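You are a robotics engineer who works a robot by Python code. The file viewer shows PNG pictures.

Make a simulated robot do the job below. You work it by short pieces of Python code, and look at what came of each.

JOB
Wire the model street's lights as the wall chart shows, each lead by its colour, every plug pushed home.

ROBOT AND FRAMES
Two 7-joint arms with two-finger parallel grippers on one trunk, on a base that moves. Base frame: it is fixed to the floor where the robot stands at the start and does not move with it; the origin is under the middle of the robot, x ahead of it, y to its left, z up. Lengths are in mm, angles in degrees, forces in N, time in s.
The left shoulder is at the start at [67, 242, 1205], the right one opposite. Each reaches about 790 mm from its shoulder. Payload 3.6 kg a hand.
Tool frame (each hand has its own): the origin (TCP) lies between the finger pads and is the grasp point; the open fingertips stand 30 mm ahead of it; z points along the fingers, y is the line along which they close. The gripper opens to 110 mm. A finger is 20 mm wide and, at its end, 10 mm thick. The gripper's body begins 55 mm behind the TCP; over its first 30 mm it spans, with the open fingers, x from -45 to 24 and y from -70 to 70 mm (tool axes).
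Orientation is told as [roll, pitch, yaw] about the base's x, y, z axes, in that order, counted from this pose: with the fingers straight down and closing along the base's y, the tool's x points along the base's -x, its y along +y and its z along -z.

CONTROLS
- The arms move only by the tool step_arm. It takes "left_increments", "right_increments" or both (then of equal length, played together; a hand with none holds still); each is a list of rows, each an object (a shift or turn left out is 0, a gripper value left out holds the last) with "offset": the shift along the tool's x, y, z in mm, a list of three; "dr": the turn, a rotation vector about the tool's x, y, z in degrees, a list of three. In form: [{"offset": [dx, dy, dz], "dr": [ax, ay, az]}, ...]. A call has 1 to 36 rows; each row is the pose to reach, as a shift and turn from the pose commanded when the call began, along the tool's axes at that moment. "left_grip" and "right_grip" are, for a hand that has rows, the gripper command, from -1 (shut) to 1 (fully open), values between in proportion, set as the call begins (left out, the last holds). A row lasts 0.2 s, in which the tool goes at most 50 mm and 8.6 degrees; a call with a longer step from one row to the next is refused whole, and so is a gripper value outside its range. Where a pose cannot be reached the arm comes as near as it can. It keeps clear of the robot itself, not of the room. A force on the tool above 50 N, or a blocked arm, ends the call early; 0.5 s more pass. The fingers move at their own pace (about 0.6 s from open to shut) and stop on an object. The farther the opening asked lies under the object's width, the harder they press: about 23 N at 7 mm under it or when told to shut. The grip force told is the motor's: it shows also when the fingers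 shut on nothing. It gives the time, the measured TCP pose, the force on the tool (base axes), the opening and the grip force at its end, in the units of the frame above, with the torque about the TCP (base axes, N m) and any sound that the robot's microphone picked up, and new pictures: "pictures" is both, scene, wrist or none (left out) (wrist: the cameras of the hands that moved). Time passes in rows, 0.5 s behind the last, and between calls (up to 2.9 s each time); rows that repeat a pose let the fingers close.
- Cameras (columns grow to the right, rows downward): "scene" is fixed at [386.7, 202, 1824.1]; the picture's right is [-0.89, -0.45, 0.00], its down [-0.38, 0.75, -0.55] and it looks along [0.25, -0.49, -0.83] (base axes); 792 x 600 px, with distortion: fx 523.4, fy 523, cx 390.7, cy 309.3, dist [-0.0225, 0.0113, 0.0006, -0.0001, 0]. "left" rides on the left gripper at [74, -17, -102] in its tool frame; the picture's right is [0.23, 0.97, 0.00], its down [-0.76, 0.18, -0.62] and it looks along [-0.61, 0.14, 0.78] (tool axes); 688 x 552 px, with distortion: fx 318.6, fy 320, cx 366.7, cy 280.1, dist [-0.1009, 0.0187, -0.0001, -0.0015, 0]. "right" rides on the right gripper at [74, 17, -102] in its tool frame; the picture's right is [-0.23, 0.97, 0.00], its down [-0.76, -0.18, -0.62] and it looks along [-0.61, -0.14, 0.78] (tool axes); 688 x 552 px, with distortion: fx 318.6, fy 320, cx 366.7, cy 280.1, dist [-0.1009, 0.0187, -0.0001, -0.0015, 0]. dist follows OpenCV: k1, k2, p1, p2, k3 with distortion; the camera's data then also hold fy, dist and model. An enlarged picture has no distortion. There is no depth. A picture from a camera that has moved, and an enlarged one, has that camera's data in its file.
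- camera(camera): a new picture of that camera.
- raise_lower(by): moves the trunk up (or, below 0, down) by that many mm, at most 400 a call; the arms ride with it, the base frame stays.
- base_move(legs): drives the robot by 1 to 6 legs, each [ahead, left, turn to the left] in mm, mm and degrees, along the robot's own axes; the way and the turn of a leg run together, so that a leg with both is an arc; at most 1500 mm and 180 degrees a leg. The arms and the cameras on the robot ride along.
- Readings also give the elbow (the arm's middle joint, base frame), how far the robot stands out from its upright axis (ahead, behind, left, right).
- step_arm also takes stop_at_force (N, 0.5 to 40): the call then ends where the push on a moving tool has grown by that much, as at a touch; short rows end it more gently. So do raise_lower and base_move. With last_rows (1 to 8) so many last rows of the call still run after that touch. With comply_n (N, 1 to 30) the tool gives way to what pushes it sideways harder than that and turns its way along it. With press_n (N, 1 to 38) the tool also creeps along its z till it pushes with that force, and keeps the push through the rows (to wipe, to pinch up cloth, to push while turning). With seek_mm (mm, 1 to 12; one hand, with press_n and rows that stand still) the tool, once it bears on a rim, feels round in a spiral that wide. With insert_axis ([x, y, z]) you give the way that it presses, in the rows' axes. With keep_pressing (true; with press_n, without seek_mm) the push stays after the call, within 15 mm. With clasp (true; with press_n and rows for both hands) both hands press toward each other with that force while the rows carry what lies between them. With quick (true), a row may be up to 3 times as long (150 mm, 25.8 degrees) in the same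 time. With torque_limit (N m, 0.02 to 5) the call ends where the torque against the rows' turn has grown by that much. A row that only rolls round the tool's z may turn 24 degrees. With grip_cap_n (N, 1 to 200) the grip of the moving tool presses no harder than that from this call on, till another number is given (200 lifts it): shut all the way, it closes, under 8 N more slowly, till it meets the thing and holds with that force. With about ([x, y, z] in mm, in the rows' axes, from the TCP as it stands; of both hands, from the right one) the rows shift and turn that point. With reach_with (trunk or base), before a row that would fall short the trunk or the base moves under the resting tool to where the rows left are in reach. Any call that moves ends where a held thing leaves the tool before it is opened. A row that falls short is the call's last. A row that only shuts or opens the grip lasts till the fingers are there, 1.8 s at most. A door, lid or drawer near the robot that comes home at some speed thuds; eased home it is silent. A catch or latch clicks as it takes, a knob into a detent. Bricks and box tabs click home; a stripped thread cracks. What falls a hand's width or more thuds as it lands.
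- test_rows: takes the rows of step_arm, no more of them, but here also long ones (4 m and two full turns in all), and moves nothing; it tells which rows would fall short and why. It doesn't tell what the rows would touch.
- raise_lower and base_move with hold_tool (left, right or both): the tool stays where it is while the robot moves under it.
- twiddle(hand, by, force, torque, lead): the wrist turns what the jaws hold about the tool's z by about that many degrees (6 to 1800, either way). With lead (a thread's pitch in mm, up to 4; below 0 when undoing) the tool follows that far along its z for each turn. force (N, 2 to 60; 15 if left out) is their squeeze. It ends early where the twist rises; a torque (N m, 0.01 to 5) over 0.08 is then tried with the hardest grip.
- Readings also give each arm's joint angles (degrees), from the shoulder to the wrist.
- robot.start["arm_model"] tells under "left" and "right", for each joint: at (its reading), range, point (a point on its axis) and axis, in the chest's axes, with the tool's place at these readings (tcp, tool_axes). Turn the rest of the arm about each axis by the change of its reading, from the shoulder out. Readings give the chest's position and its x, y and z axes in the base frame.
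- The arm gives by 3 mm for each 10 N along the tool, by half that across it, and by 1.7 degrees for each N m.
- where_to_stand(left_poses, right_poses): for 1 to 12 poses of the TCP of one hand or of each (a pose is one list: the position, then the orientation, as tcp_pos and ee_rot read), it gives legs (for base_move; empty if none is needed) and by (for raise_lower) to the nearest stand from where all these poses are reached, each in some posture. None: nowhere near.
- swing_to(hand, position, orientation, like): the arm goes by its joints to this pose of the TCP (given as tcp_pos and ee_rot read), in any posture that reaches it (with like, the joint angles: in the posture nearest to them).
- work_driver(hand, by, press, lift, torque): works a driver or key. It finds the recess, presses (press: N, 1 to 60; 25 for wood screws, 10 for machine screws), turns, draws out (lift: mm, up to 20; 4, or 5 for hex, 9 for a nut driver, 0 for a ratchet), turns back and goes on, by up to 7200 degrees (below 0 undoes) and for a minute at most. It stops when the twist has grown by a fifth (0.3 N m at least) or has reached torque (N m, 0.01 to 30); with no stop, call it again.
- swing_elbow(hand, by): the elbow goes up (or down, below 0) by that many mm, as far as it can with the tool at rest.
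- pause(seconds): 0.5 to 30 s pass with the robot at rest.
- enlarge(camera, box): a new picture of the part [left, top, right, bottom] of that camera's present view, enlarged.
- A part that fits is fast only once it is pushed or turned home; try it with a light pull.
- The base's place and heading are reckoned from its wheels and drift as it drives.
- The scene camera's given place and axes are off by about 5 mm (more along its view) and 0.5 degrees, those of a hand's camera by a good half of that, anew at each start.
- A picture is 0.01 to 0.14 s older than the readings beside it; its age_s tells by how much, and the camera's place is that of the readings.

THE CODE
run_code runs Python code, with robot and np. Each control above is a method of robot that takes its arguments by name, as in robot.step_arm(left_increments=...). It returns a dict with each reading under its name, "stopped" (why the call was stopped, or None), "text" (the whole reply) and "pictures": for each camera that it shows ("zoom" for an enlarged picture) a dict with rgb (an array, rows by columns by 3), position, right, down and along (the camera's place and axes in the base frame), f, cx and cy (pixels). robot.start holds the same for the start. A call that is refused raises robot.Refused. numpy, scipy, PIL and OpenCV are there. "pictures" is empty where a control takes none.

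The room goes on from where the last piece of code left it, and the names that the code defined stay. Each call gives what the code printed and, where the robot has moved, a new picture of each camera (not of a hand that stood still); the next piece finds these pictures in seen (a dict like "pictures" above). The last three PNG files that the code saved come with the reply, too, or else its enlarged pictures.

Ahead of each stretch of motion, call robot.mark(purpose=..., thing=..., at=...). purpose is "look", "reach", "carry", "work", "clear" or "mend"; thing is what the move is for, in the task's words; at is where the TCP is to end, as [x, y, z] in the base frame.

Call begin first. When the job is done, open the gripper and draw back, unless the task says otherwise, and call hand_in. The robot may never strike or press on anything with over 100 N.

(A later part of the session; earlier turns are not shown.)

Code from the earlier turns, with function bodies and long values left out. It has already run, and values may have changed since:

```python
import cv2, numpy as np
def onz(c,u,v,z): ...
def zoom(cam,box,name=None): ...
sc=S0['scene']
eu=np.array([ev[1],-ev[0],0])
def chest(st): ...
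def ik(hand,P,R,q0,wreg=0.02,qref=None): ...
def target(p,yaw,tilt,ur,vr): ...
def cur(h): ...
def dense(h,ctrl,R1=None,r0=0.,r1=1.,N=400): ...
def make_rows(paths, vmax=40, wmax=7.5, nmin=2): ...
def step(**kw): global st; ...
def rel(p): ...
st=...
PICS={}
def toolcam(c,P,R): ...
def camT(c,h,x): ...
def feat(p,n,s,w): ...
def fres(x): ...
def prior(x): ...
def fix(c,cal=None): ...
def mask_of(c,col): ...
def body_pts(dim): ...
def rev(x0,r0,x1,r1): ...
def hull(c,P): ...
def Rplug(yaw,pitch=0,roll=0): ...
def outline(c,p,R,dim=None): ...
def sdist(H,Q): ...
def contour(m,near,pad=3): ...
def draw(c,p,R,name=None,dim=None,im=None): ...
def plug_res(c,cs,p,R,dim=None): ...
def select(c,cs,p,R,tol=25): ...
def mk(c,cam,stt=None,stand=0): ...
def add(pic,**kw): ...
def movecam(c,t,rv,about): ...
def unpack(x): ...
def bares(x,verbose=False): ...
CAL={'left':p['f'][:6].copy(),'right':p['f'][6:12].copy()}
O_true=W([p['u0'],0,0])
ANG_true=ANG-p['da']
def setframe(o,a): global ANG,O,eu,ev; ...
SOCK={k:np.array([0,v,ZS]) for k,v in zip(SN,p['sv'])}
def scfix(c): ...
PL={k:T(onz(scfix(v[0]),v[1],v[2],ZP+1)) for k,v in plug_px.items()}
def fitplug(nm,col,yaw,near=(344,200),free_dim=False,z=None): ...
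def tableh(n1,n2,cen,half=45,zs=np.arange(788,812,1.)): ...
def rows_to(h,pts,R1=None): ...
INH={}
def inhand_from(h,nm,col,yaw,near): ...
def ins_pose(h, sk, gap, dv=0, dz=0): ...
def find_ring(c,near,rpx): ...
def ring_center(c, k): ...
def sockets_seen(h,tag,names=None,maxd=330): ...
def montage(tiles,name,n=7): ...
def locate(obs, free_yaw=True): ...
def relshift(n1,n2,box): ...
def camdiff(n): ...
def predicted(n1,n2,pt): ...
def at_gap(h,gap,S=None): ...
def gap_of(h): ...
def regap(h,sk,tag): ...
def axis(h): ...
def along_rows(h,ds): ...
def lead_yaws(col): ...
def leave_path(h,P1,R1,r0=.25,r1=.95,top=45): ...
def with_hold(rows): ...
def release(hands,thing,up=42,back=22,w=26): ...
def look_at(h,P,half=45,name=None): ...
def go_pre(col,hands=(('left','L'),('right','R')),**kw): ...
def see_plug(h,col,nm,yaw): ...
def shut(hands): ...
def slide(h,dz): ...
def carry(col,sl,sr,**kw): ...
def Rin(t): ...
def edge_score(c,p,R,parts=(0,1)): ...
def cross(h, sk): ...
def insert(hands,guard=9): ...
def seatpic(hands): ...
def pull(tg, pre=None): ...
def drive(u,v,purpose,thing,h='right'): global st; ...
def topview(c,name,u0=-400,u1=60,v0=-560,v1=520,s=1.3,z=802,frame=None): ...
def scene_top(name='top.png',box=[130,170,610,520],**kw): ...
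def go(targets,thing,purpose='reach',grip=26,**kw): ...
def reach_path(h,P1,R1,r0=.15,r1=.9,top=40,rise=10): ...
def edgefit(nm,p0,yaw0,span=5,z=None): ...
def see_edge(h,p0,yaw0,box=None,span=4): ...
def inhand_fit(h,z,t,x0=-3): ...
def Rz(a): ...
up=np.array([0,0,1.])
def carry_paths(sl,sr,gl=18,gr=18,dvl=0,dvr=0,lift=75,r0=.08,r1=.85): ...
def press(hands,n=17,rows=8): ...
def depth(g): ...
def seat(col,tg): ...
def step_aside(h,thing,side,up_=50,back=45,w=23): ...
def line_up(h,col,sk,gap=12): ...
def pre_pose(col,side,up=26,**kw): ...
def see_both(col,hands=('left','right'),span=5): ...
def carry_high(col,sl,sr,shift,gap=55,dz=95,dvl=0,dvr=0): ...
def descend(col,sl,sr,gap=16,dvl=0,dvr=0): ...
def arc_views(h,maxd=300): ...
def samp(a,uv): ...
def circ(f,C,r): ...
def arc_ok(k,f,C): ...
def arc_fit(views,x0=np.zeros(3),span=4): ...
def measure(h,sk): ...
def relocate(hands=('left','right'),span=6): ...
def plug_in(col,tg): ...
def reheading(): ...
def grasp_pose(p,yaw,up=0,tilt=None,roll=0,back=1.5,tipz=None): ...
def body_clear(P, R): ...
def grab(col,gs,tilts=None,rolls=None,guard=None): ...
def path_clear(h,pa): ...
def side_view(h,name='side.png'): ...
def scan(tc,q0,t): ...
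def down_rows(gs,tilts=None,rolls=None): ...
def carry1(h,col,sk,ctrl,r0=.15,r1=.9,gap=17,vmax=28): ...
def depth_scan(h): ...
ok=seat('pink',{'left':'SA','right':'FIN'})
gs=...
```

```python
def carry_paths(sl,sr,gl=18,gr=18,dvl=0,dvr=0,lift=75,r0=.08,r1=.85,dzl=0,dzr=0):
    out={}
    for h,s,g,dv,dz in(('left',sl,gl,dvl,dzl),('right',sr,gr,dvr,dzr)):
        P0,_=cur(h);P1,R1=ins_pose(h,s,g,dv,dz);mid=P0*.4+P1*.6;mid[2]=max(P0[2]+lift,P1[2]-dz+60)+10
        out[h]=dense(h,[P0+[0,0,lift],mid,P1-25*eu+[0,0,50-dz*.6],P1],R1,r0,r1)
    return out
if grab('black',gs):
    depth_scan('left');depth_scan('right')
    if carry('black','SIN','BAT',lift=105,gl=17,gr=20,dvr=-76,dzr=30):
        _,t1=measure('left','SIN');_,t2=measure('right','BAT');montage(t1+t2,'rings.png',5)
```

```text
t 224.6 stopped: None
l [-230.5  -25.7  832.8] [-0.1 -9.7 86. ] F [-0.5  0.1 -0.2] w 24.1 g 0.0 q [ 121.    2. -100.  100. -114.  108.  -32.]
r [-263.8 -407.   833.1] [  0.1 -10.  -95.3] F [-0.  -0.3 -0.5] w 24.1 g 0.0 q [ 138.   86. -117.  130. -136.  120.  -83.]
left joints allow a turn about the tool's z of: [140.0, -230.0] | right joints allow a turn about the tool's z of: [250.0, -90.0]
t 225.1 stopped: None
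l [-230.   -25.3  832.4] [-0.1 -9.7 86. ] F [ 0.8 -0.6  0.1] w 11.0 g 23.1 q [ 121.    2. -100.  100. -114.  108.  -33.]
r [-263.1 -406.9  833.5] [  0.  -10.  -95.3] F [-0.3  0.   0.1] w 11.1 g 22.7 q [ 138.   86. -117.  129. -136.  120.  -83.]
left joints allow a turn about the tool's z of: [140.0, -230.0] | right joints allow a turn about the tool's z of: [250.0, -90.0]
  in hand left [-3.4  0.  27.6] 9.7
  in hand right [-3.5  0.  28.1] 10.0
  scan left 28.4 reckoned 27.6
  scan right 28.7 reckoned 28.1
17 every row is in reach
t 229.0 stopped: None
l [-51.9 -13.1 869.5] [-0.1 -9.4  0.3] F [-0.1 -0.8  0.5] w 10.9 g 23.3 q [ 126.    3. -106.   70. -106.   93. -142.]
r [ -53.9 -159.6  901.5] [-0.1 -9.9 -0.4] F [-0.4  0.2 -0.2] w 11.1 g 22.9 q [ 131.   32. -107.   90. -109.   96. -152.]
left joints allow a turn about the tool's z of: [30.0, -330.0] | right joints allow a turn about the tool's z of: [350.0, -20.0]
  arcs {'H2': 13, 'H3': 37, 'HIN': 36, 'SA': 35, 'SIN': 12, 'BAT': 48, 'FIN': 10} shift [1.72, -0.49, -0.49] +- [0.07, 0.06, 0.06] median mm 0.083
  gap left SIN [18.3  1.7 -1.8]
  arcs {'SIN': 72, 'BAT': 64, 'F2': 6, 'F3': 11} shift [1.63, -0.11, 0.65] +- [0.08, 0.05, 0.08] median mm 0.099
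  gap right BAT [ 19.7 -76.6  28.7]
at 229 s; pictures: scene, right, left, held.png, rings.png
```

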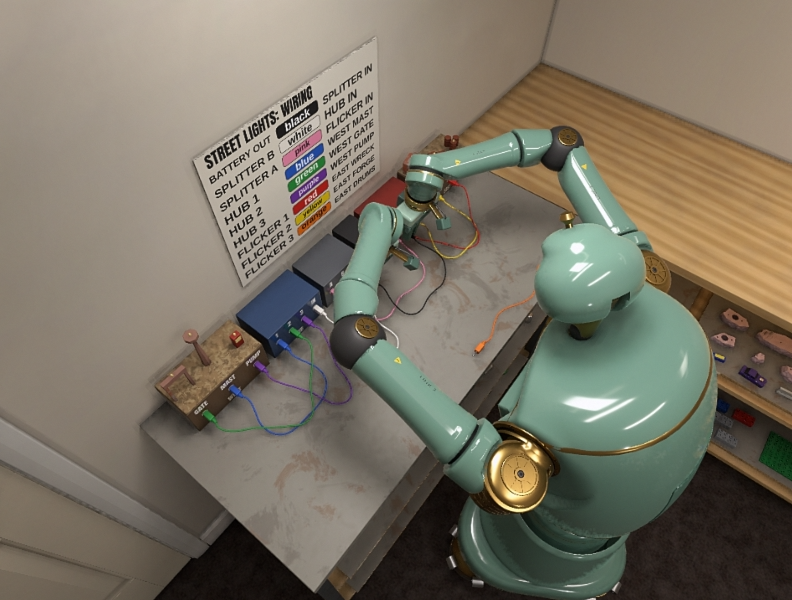

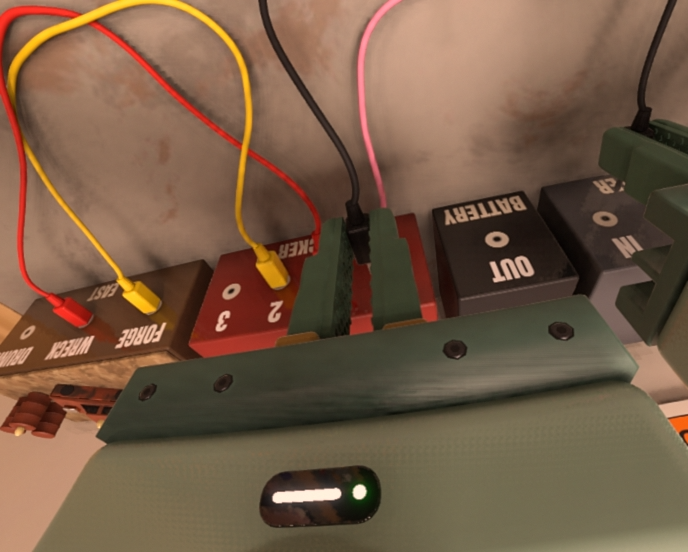

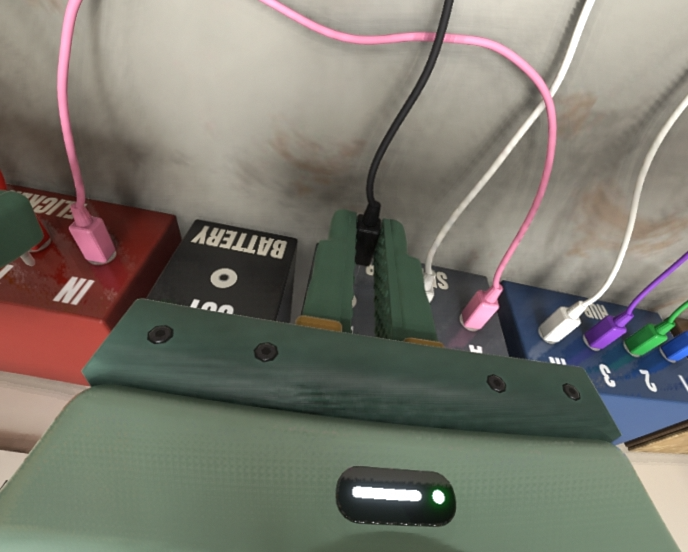

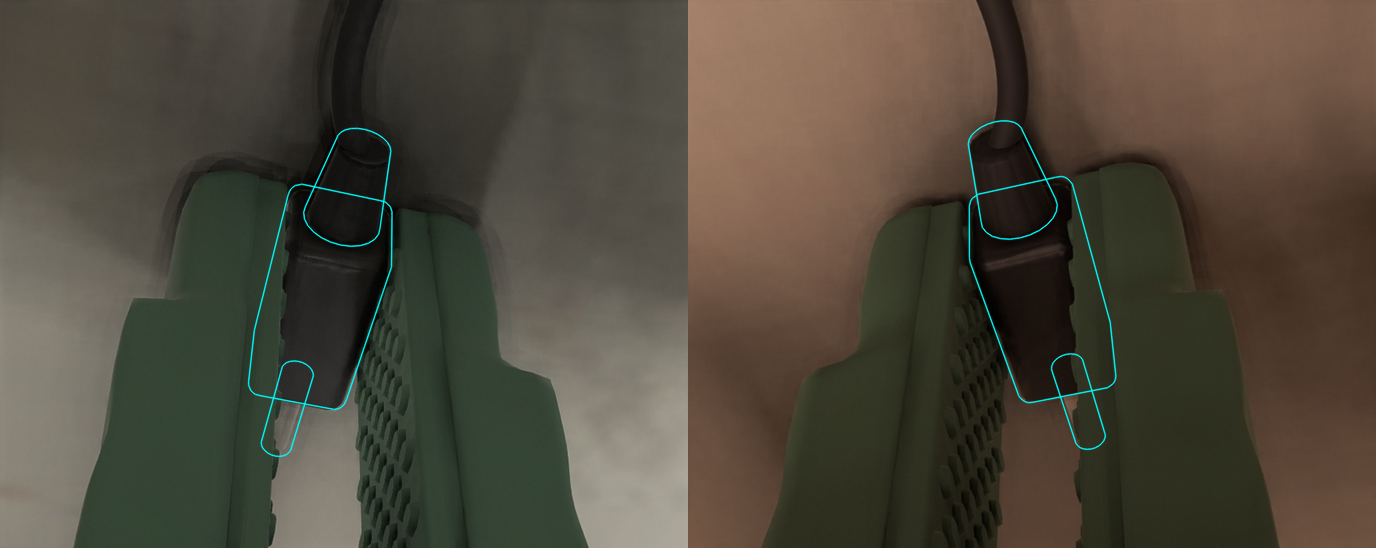

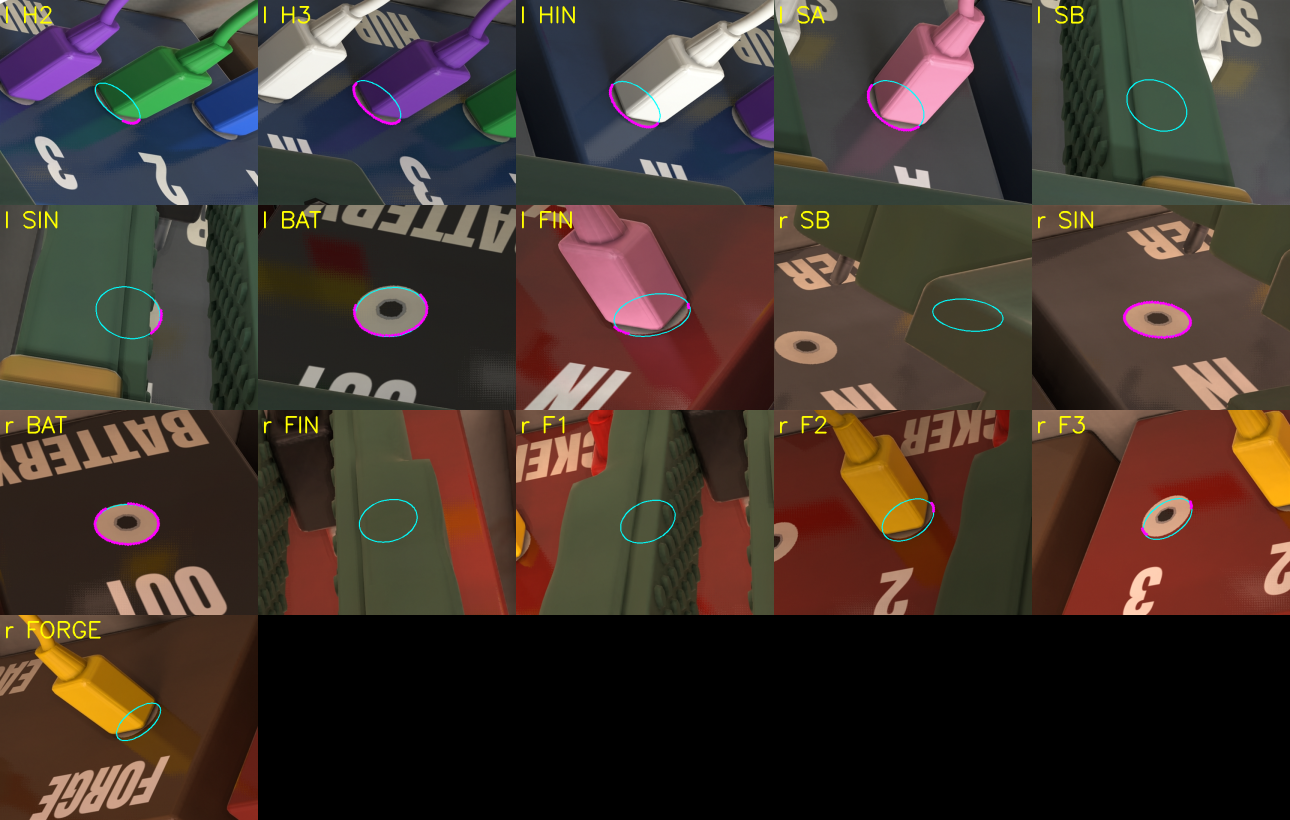

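```python
slide('left',0.3);slide('right',0.2)
ok=seat('black',{'left':'SIN'});print(ok)
if ok:
    import shutil;shutil.copy('seat.png','seatL.png')
    step_aside('left','black lead',76,back=50,w=24)
    if carry1('right','black','BAT',lambda P0,R0_,P1:[P1+up*34-eu*6],r0=0,r1=1,gap=14):
        g,t=measure('right','BAT');montage(t,'rings.png',5)
```

```text
t 231.1 stopped: None
l [-24.7 -13.3 872.6] [ 0.4 -9.2 -0.2] F [-6.2  2.1 -2.8] w 10.9 g 22.8 q [ 124.   -1. -107.   59. -105.   94. -150.]
r [ -54.1 -159.2  901.5] [-0.1 -9.9 -0.5] F [-0.5 -0.1  0.4] w 11.1 g 23.3 q [ 131.   32. -107.   90. -109.   96. -152.]
left joints allow a turn about the tool's z of: [20.0, -340.0]
  by readings {'left': array([-9. ,  1.5,  0.9])}
t 232.8 stopped: None
l [-19.1 -15.8 872.6] [ 0.6 -8.9 -0.1] F [-15.9   4.7  -1.7] w 10.9 g 23.4 q [ 124.   -3. -107.   55. -104.   95. -153.]
r [ -56.6 -159.5  901.5] [-0.1 -9.9 -0.4] F [-0.7 -0.7 -0.4] w 11.1 g 22.7 q [ 131.   32. -107.   90. -109.   96. -152.]
left joints allow a turn about the tool's z of: [20.0, -340.0] | heard: snap
  arcs {'H2': 7, 'H3': 20, 'HIN': 35, 'SA': 37, 'SB': 19, 'SIN': 12, 'BAT': 20, 'FIN': 7} shift [0.85, -1.6, 1.33] +- [0.06, 0.06, 0.08] median mm 0.123
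  gap left SIN [-15.5   0.3  -1.1]
depth {'left': np.float64(-14.6)}
t 234.8 stopped: stopped in row 7 (left hand): the force on the tool changed by as much as was asked; the commanded pose now lies on the row's line, as far along as the tool got
l [-19.5 -15.7 872.2] [ 0.3 -9.8 -0.2] F [ 0.1  1.7 -2.9] w 10.9 g 23.1 q [ 124.   -2. -107.   58. -105.   94. -151.]
r [ -53.4 -160.4  902.1] [-0.1 -9.8 -0.5] F [-0.8 -0.3 -0.5] w 11.1 g 22.5 q [ 131.   32. -107.   90. -109.   96. -152.]
left joints allow a turn about the tool's z of: [20.0, -340.0] | stopped in row 7 (left hand): the force on the tool changed by as much as was asked; the commanded pose now lies on the row's line, as far along as the tool got
  arcs {'H3': 24, 'HIN': 38, 'SA': 37, 'SB': 19, 'SIN': 12, 'BAT': 26, 'FIN': 6} shift [0.91, -1.76, 1.28] +- [0.07, 0.07, 0.07] median mm 0.105
  gap left SIN [-15.4   0.3  -0.9]
after pull {'left': np.float64(-14.7)}
True
t 236.9 stopped: None
l [-68.5  61.3 922.2] [  0.2 -10.1  -0.2] F [ 0.1 -0.8  0.4] w 23.7 g 0.1 q [ 134.   17. -106.   85. -105.   96. -144.]
r [ -53.8 -160.5  902.4] [-0.1 -9.9 -0.5] F [ 0.2 -1.3 -1. ] w 11.1 g 22.9 q [ 131.   32. -107.   90. -109.   96. -152.]
left joints allow a turn about the tool's z of: [20.0, -340.0]
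5 every row is in reach ('least height', None, 'front', np.float64(-16.7))
t 238.4 stopped: None
l [-68.5  60.9 922.1] [  0.3 -10.1  -0.2] F [ 0.7 -0.8  1.6] w 23.7 g 0.1 q [ 134.   16. -106.   85. -104.   96. -144.]
r [-50.8 -83.5 870.8] [ -0.1 -10.1   0. ] F [ 0.2  0.3 -0.7] w 11.1 g 23.1 q [ 126.   20. -105.   85. -110.   93. -145.]
right joints allow a turn about the tool's z of: [340.0, -30.0]
  arcs {'SA': 35, 'SB': 36, 'SIN': 35, 'BAT': 22, 'FIN': 34, 'F1': 20, 'F2': 21, 'F3': 29} shift [0.14, -1.54, -0.14] +- [0.05, 0.04, 0.05] median mm 0.077
  gap right BAT [14.8  1.2 -1.3]
at 238 s; pictures: scene, right, left, seat.png, seatL.png, rings.png
```

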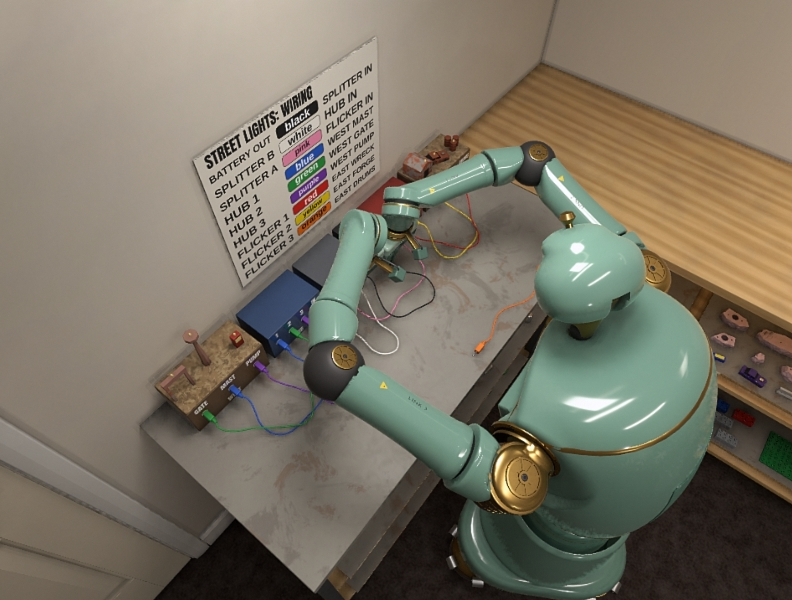

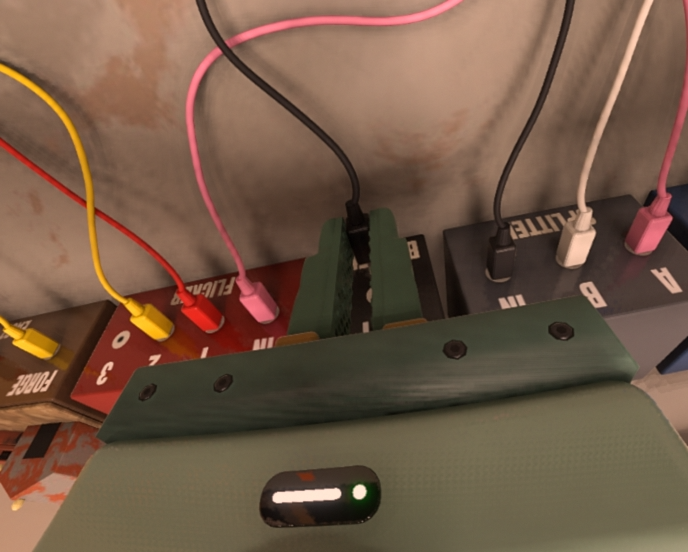

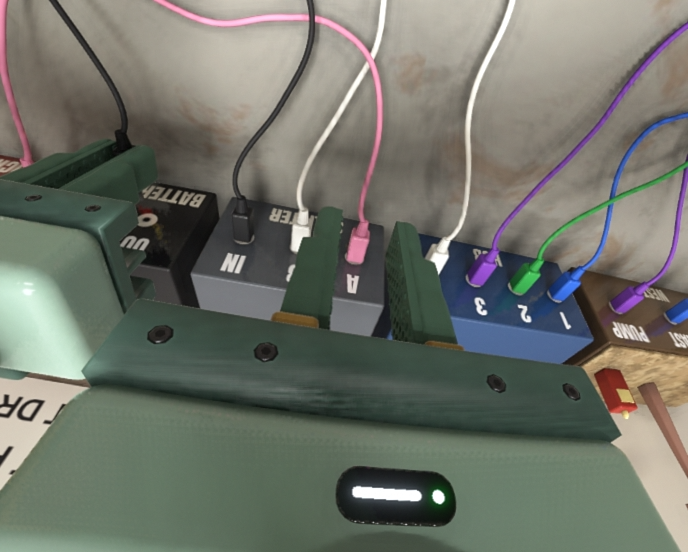

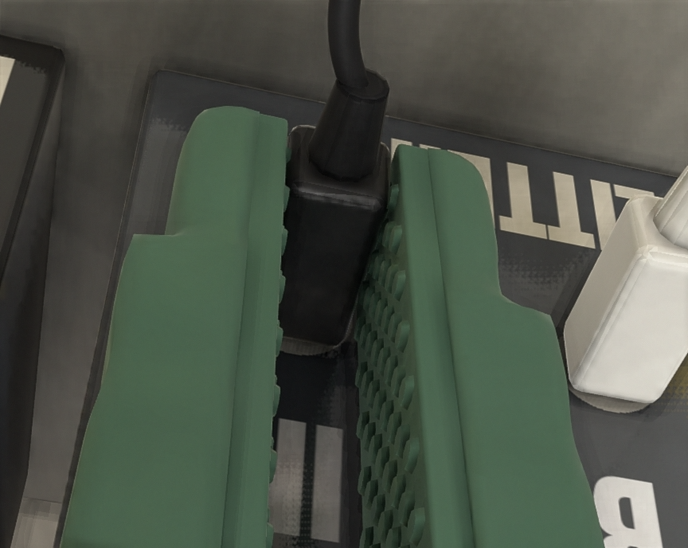

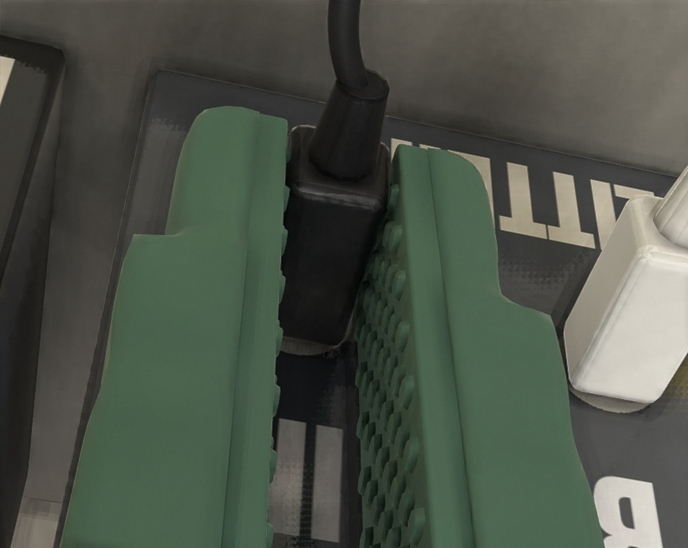

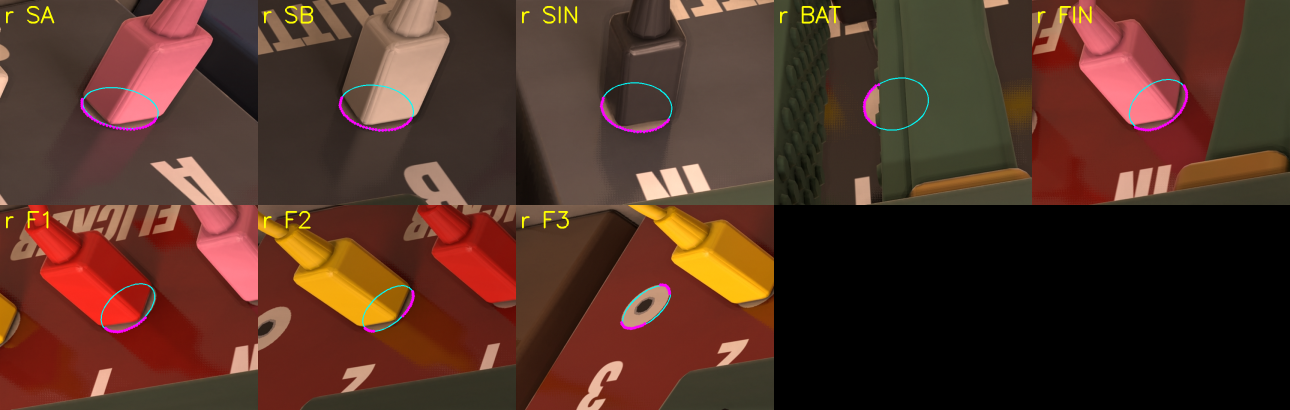

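```python
ok=seat('black',{'right':'BAT'});print(ok)
if ok:
    release(['right'],'black lead',up=48,back=40,w=24)
    print(PL['orangeL'],PL['orangeR'])
    for tl_,tr_ in[(10,5),(10,2),(6,2)]:
        paths={}
        for h,s,t_ in(('left','L',tl_),('right','R',tr_)):
            paths[h]=reach_path(h,*pre_pose('orange',s,up=0,tilt=t_),top=55)
        print(tl_,tr_,robot.test_rows(**make_rows(paths))['text'])
```

```text
t 240.6 stopped: None
l [-71.1  59.9 923.7] [  0.3 -10.1  -0.2] F [ 0.3 -0.4 -0.6] w 23.7 g 0.1 q [ 134.   16. -106.   85. -104.   96. -144.]
r [-25.8 -83.4 873. ] [-0.1 -9.5  0. ] F [-7.6  0.5  0.7] w 11.1 g 22.9 q [ 125.   17. -106.   76. -109.   93. -151.]
right joints allow a turn about the tool's z of: [340.0, -20.0]
  by readings {'right': array([-9.9,  1.2,  0.6])}
t 242.4 stopped: None
l [-71.4  60.7 924.8] [  0.3 -10.1  -0.2] F [ 0.1  0.5 -0.5] w 23.7 g 0.0 q [ 134.   16. -106.   85. -104.   96. -144.]
r [-19.7 -82.8 871.7] [-0.1 -9.1  0.1] F [-15.4  -0.8  -0.1] w 11.1 g 22.7 q [ 125.   16. -106.   74. -108.   94. -153.]
right joints allow a turn about the tool's z of: [350.0, -20.0] | heard: snap
  arcs {'SA': 36, 'SB': 36, 'SIN': 35, 'BAT': 10, 'FIN': 34, 'F1': 10, 'F2': 25, 'F3': 70} shift [0.72, 0.21, -0.72] +- [0.03, 0.03, 0.04] median mm 0.084
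  gap right BAT [-15.2   0.2  -0.4]
depth {'right': np.float64(-14.9)}
t 244.6 stopped: stopped in row 7 (right hand): the force on the tool changed by as much as was asked; the commanded pose now lies on the row's line, as far along as the tool got
l [-69.6  62.2 923.1] [  0.3 -10.   -0.2] F [-0.5  0.7  1.1] w 23.7 g 0.2 q [ 134.   16. -106.   85. -104.   96. -144.]
r [-20.3 -83.5 871.5] [  0.  -10.2   0. ] F [ 2.   0.3 -0.2] w 11.1 g 23.4 q [ 125.   17. -106.   76. -109.   93. -151.]
right joints allow a turn about the tool's z of: [340.0, -20.0] | stopped in row 7 (right hand): the force on the tool changed by as much as was asked; the commanded pose now lies on the row's line, as far along as the tool got
  arcs {'SA': 16, 'SB': 35, 'SIN': 35, 'BAT': 11, 'FIN': 23, 'F1': 12, 'F2': 8, 'F3': 15} shift [0.66, -0.58, -0.26] +- [0.06, 0.04, 0.06] median mm 0.085
  gap right BAT [-15.1   0.2  -0.4]
after pull {'right': np.float64(-14.8)}
True
t 246.4 stopped: None
l [-69.8  62.3 923.2] [  0.3 -10.   -0.2] F [ 0.1  0.6 -0.2] w 23.7 g 0.1 q [ 134.   16. -106.   85. -104.   96. -144.]
r [-60.7 -83.7 920.8] [  0.  -10.3   0. ] F [ 0.6 -0.2 -0.2] w 24.1 g 0.0 q [ 132.   21. -104.   86. -108.   97. -147.]
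right joints allow a turn about the tool's z of: [340.0, -20.0]
[-341.8  -41.7  805.5] [-350.6 -441.6  805.5]
10 5 every row is in reach
10 2 every row is in reach
6 2 every row is in reach
at 246 s; pictures: scene, right, seat.png
```

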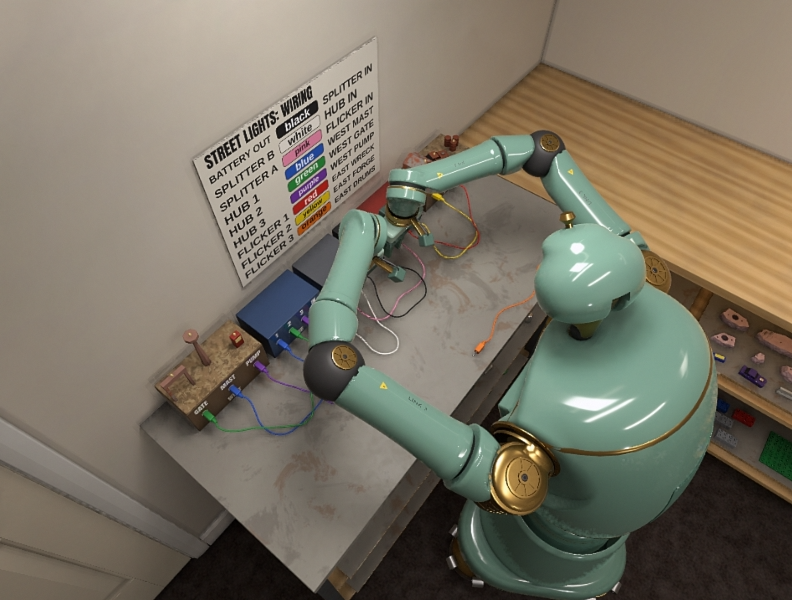

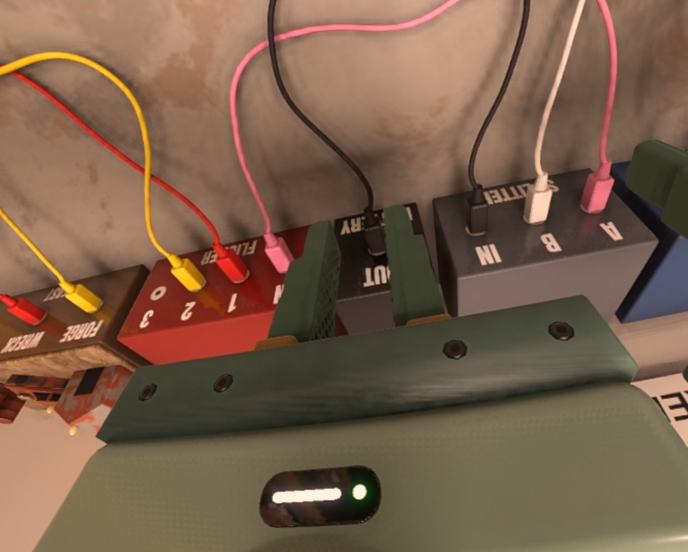

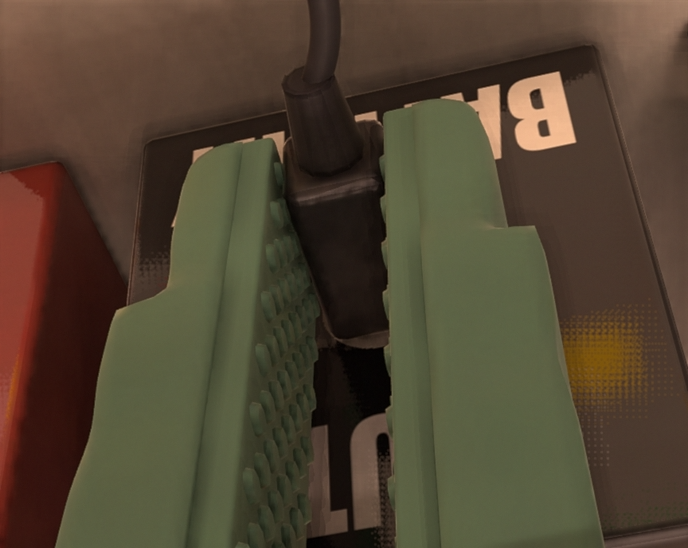

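```python
for tr_ in(7,9):
    paths={h:reach_path(h,*pre_pose('orange',s,up=0,tilt=t_),top=55) for h,s,t_ in(('left','L',10),('right','R',tr_))}
    print(tr_,robot.test_rows(**make_rows(paths))['text'][:120])
cp,cR=chest(robot.start);cp=np.array([124.7,.3,1008.1]);cR=np.array([[0.9372,0,-0.3488],[0,1,0],[0.3488,0,0.9372]]).T
for ur,vr in[(-669,-165),(-669,-235),(-655,-225),(-655,-240),(-645,-235)]:
    for h,s,t_ in(('right','WRECK' if vr==-165 else 'DRUMS',4 if vr==-165 else 6),('left','F3',10)):
        q,e=ik(h,*target(SOCK[s]-[13,0,0],0,t_,ur,vr),[127,30,-108,80,-108,100,-160]);print(ur,vr,h,q.round(),round(e,2))
f=scfix(zoom('scene',[500,230,792,520],'shelf.png'))
print(st['stands out'])
def Tt(P): a=np.radians(ANG_true);d=P-O_true;return np.array([np.cos(a)*d[0]+np.sin(a)*d[1],-np.sin(a)*d[0]+np.cos(a)*d[1],P[2]])
s0=scfix(sc)
print('shelf top edge',[Tt(onz(s0,*p,795)) for p in[(600,232),(700,281)]],'foot',[Tt(onz(s0,*p,0)) for p in[(545,352),(690,440)]],[Tt(onz(s0,*p,60)) for p in[(545,352),(690,440)]])
```

```text
7 every row is in reach
9 every row is in reach
-669 -165 right [ 128.   36. -109.   78. -107.   99. -170.] 0.0
-669 -165 left [ 122.  -19. -104.   35. -108.  100. -158.] 0.0
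-669 -235 right [ 128.   37. -108.   81. -108.   97. -168.] 0.0
-669 -235 left [ 124.   -2. -103.   58. -110.   97. -150.] 0.02
-655 -225 right [ 129.   40. -108.   85. -109.   97. -167.] 0.0
-655 -225 left [ 124.   -2. -102.   62. -110.   97. -147.] 0.02
-655 -240 right [ 129.   38. -108.   85. -109.   97. -165.] 0.0
-655 -240 left [ 124.    0. -102.   65. -110.   97. -146.] 0.01
-645 -235 right [ 129.   40. -108.   88. -109.   97. -164.] 0.0
-645 -235 left [ 125.    1. -102.   67. -111.   97. -144.] 0.01
[652.0, 301.0, 373.0, 399.0]
shelf top edge [array([-399.5, -539.1,  795. ]), array([-666.8, -546.9,  795. ])] foot [array([-404.8, -637.4,    0. ]), array([-998.2, -645. ,   -0. ])] [array([-409.1, -599.1,   60. ]), array([-983.1, -606.4,   60. ])]
at 246 s; pictures: scene, shelf.png
```

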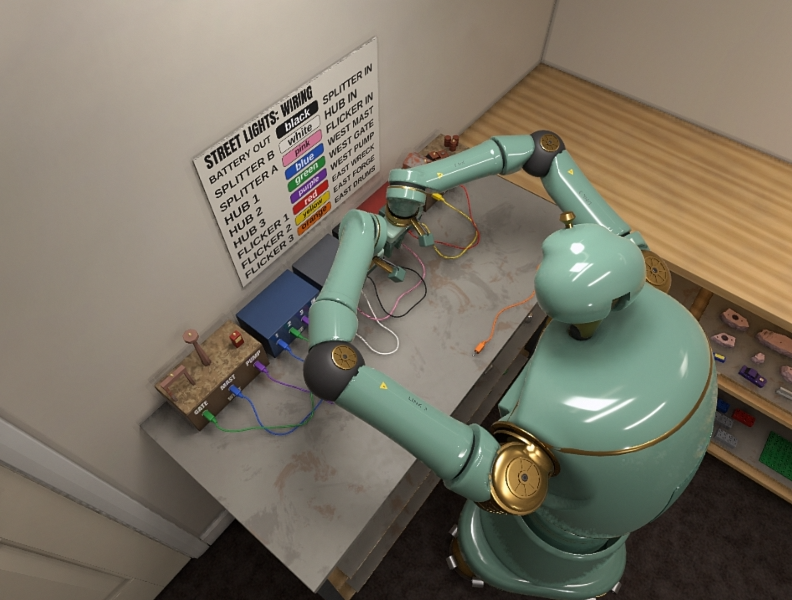

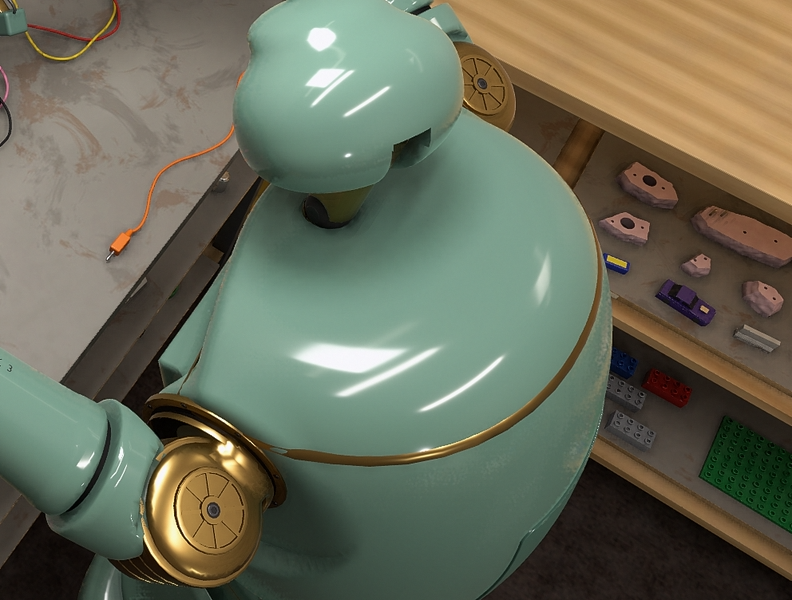

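```python
if go({'left':pre_pose('orange','L'),'right':pre_pose('orange','R',tilt=8)},'orange lead',grip=24):
    gs=see_both('orange')
```

```text
18 every row is in reach
t 250.5 stopped: None
l [-342.6  -56.5  858.4] [ -0.1 -10.1  89. ] F [ 0.5  0.5 -0.2] w 23.7 g 0.1 q [ 124.   -7.  -93.  111. -109.  109.  -10.]
r [-350.6 -432.1  860.2] [ -0.4  -7.8 -91.1] F [-0.2 -0.5 -0.1] w 24.1 g 0.1 q [ 130.  107.  -98.  141. -142.  136. -106.]
left joints allow a turn about the tool's z of: [100.0, -210.0] | right joints allow a turn about the tool's z of: [290.0, -70.0]
lp [-341.3  -38.9  806. ] 88.5 moved [ 1.1  2.7 -0.3]
rp [-350.3 -438.8  806. ] -91.3 moved [ 0.9  2.6 -0. ]
at 250 s; pictures: scene, right, left, fit.png
```

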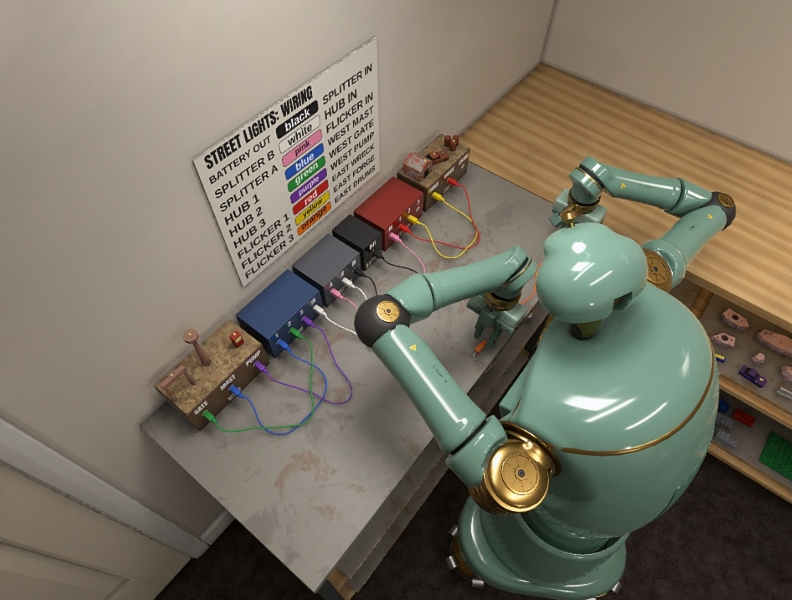

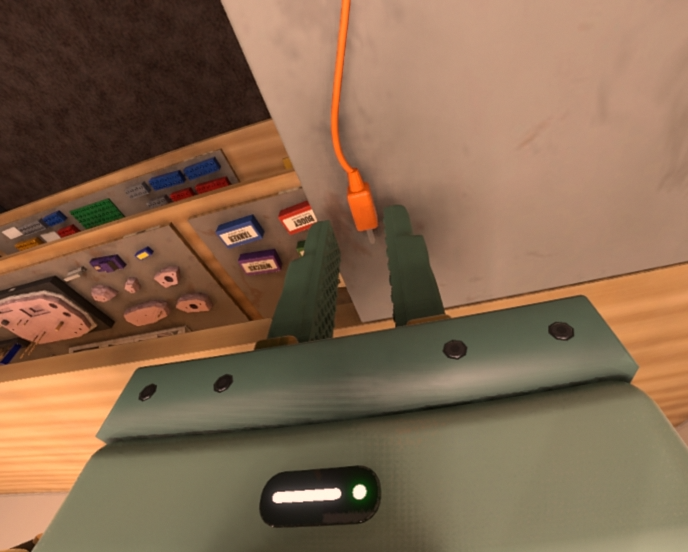

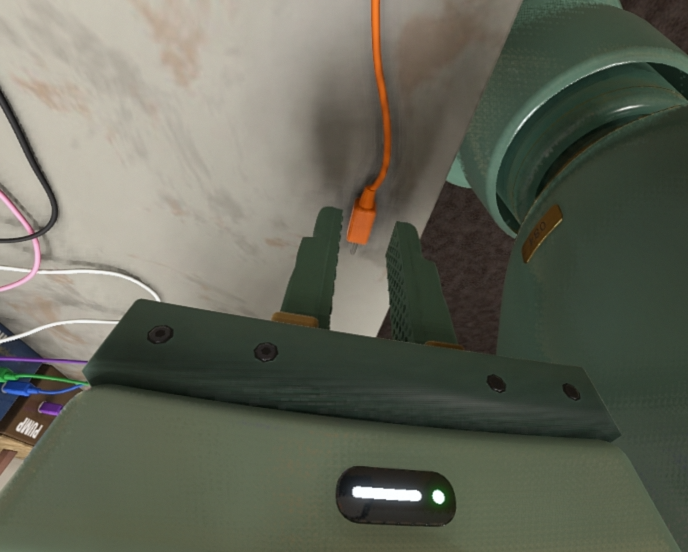

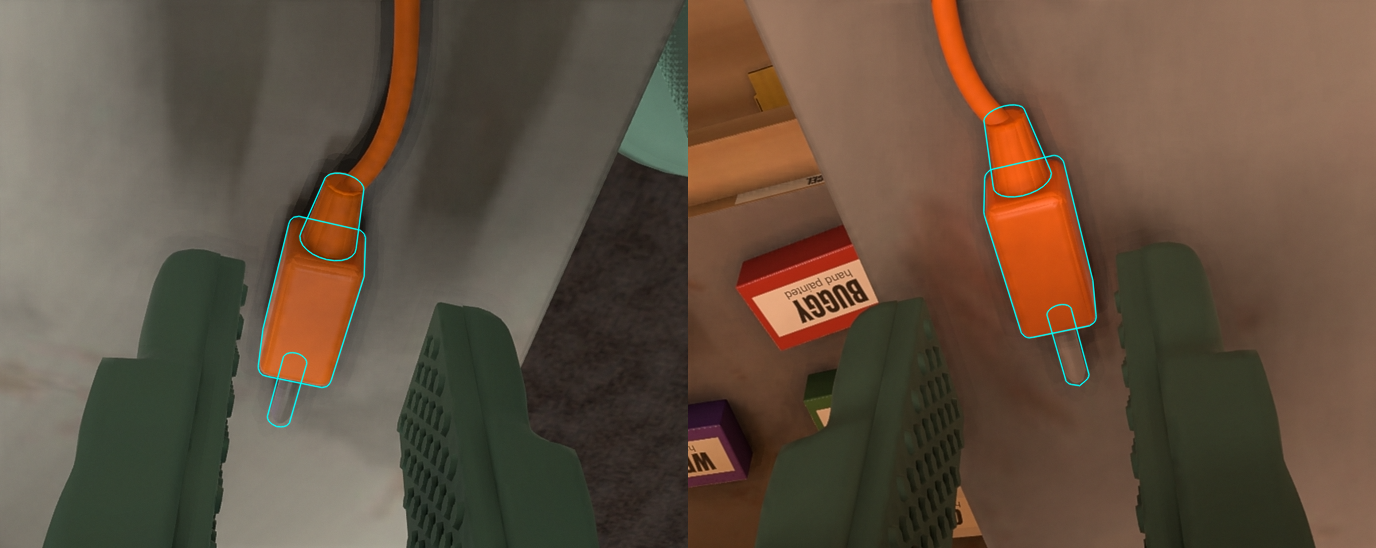

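```python
if grab('orange',gs,{'right':8}):
    depth_scan('left');depth_scan('right')
    paths={}
    for h,s in(('left','F3'),('right','DRUMS')):
        P0,_=cur(h);P1,R1=ins_pose(h,s,72,235,90)
        paths[h]=dense(h,[P0+up*95+eu*10,P0*.5+P1*.5+up*65,P1],R1,.15,1.)
    rows=make_rows(paths,vmax=38);t=robot.test_rows(**rows)['text'];print(len(rows['left_increments']),t)
    if 'every row is in reach' in t:
        robot.mark(purpose='carry',thing='orange lead',at=[float(x) for x in paths['left'][0][-1]]);step(**rows)
```

```text
t 251.7 stopped: None
l [-341.4  -46.2  831.4] [ -0.1 -10.2  88.4] F [-0.4  0.5  0. ] w 23.7 g 0.0 q [ 122.   -6.  -96.  114. -111.  106.   -8.]
r [-350.1 -432.5  831.7] [ -0.1  -8.  -91.1] F [-0.3 -1.2  1.1] w 24.1 g 0.0 q [ 129.  108. -104.  142. -142.  128. -101.]
left joints allow a turn about the tool's z of: [80.0, -210.0] | right joints allow a turn about the tool's z of: [290.0, -80.0]
t 252.4 stopped: None
l [-341.9  -45.   832.6] [ 0.4 -9.8 88.3] F [-0.4 -0.8  0.1] w 11.0 g 23.4 q [ 121.   -5.  -96.  114. -111.  106.   -8.]
r [-349.6 -432.8  832.2] [ -0.1  -8.  -91.1] F [-0.  -0.3  0.1] w 11.1 g 23.3 q [ 129.  108. -104.  142. -142.  128. -101.]
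left joints allow a turn about the tool's z of: [80.0, -210.0] | right joints allow a turn about the tool's z of: [290.0, -80.0]
  in hand left [-2.7  0.  26.8] 9.8
  in hand right [-2.   0.  26.7] 8.0
  scan left 26.7 reckoned 26.8
  scan right 26.8 reckoned 26.7
16 every row is in reach
t 256.2 stopped: None
l [-106.1  -30.4  961.9] [  0.2 -10.2  -0.1] F [-0.1 -0.2  0.3] w 11.0 g 22.5 q [ 137.    3. -102.   78. -102.  100. -139.]
r [-105.  -239.9  961.7] [ 0.  -8.1  0. ] F [-0.4  0.3 -1. ] w 11.1 g 23.0 q [ 126.   48.  -87.  101. -124.  121. -168.]
left joints allow a turn about the tool's z of: [30.0, -330.0] | right joints allow a turn about the tool's z of: [360.0, -10.0]
at 256 s; pictures: scene, right, left, held.png
```

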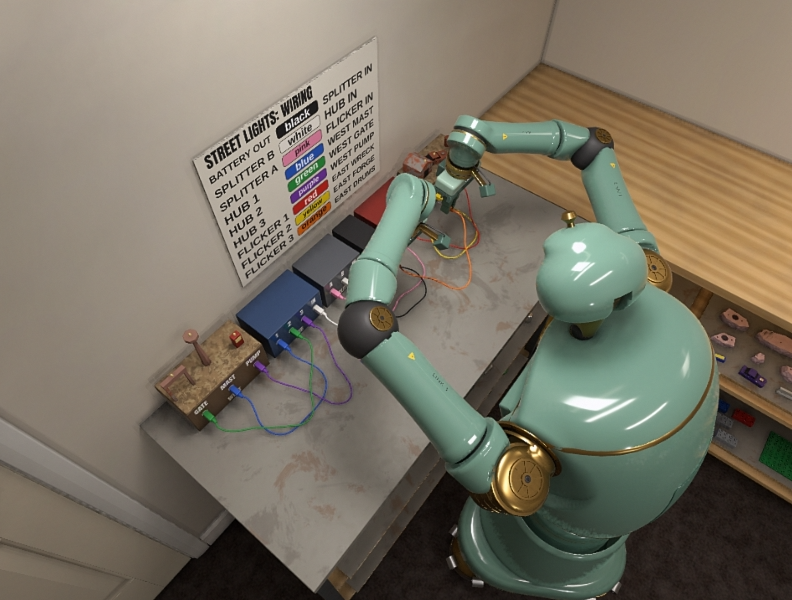

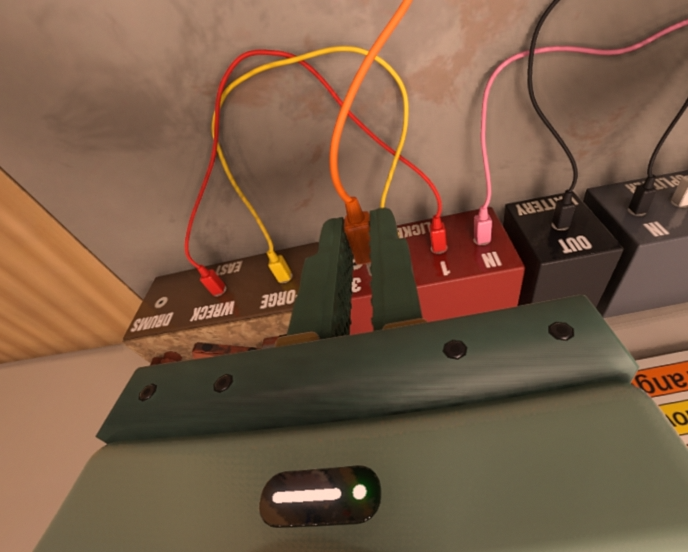

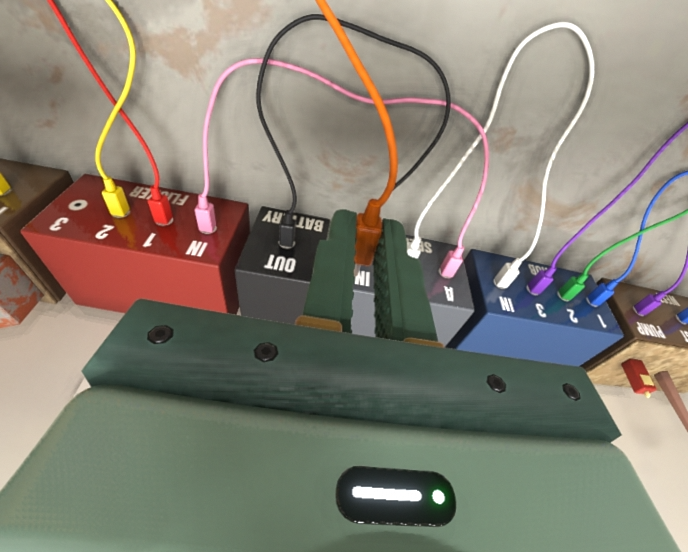

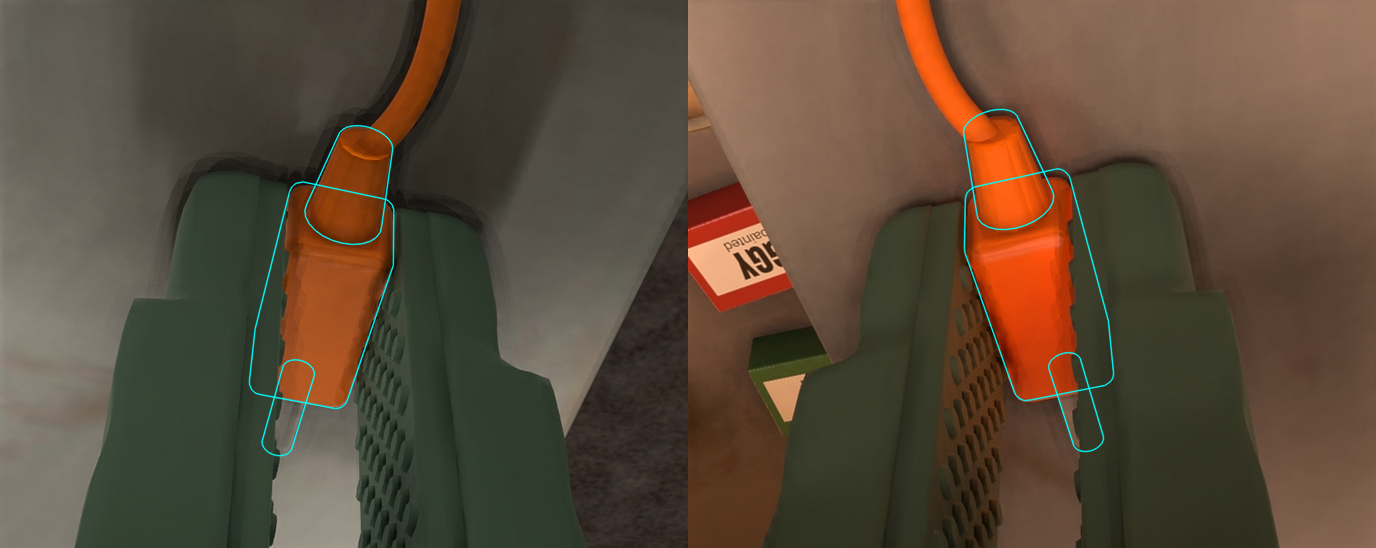

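```python
drive(-657,-230,'carry','orange lead','left')
relocate()
paths={}
for h,s in(('left','F3'),('right','DRUMS')):
    P1,R1=ins_pose(h,s,16);P2,_=ins_pose(h,s,-22)
    paths[h]=dense(h,[P1-eu*12+up*55,P1-eu*10+up*8,P1,P1,P2],R1)
print(robot.test_rows(**make_rows(paths,vmax=15))['text'],st['right_elbow'])
```

```text
t 258.3 stopped: None
l [ -86.1 -269.6  961.9] [  0.2 -10.3  -0.3] F [-0.2 -0.  -0.1] w 11.0 g 22.9 q [ 137.    3. -102.   78. -102.  100. -139.]
r [ -86.2 -475.5  961.2] [-0.1 -8.2 -0.1] F [-0.2 -0.5  0.1] w 11.1 g 22.9 q [ 126.   48.  -87.  101. -124.  121. -168.]
robot [-657.5 -229. ] -0.19687410535718186
  arcs {'FIN': 33, 'F1': 6} shift [0.07, -3.8, 2.12] +- [3.43, 2.39, 3.76] median mm 0.072
  arcs {'FORGE': 29, 'WRECK': 32} shift [0.38, -1.33, -0.23] +- [0.26, 0.14, 0.31] median mm 0.05
every row is in reach [347.5, -1041.9, 1080.8]
at 258 s; pictures: scene, right, left, rings.png
```

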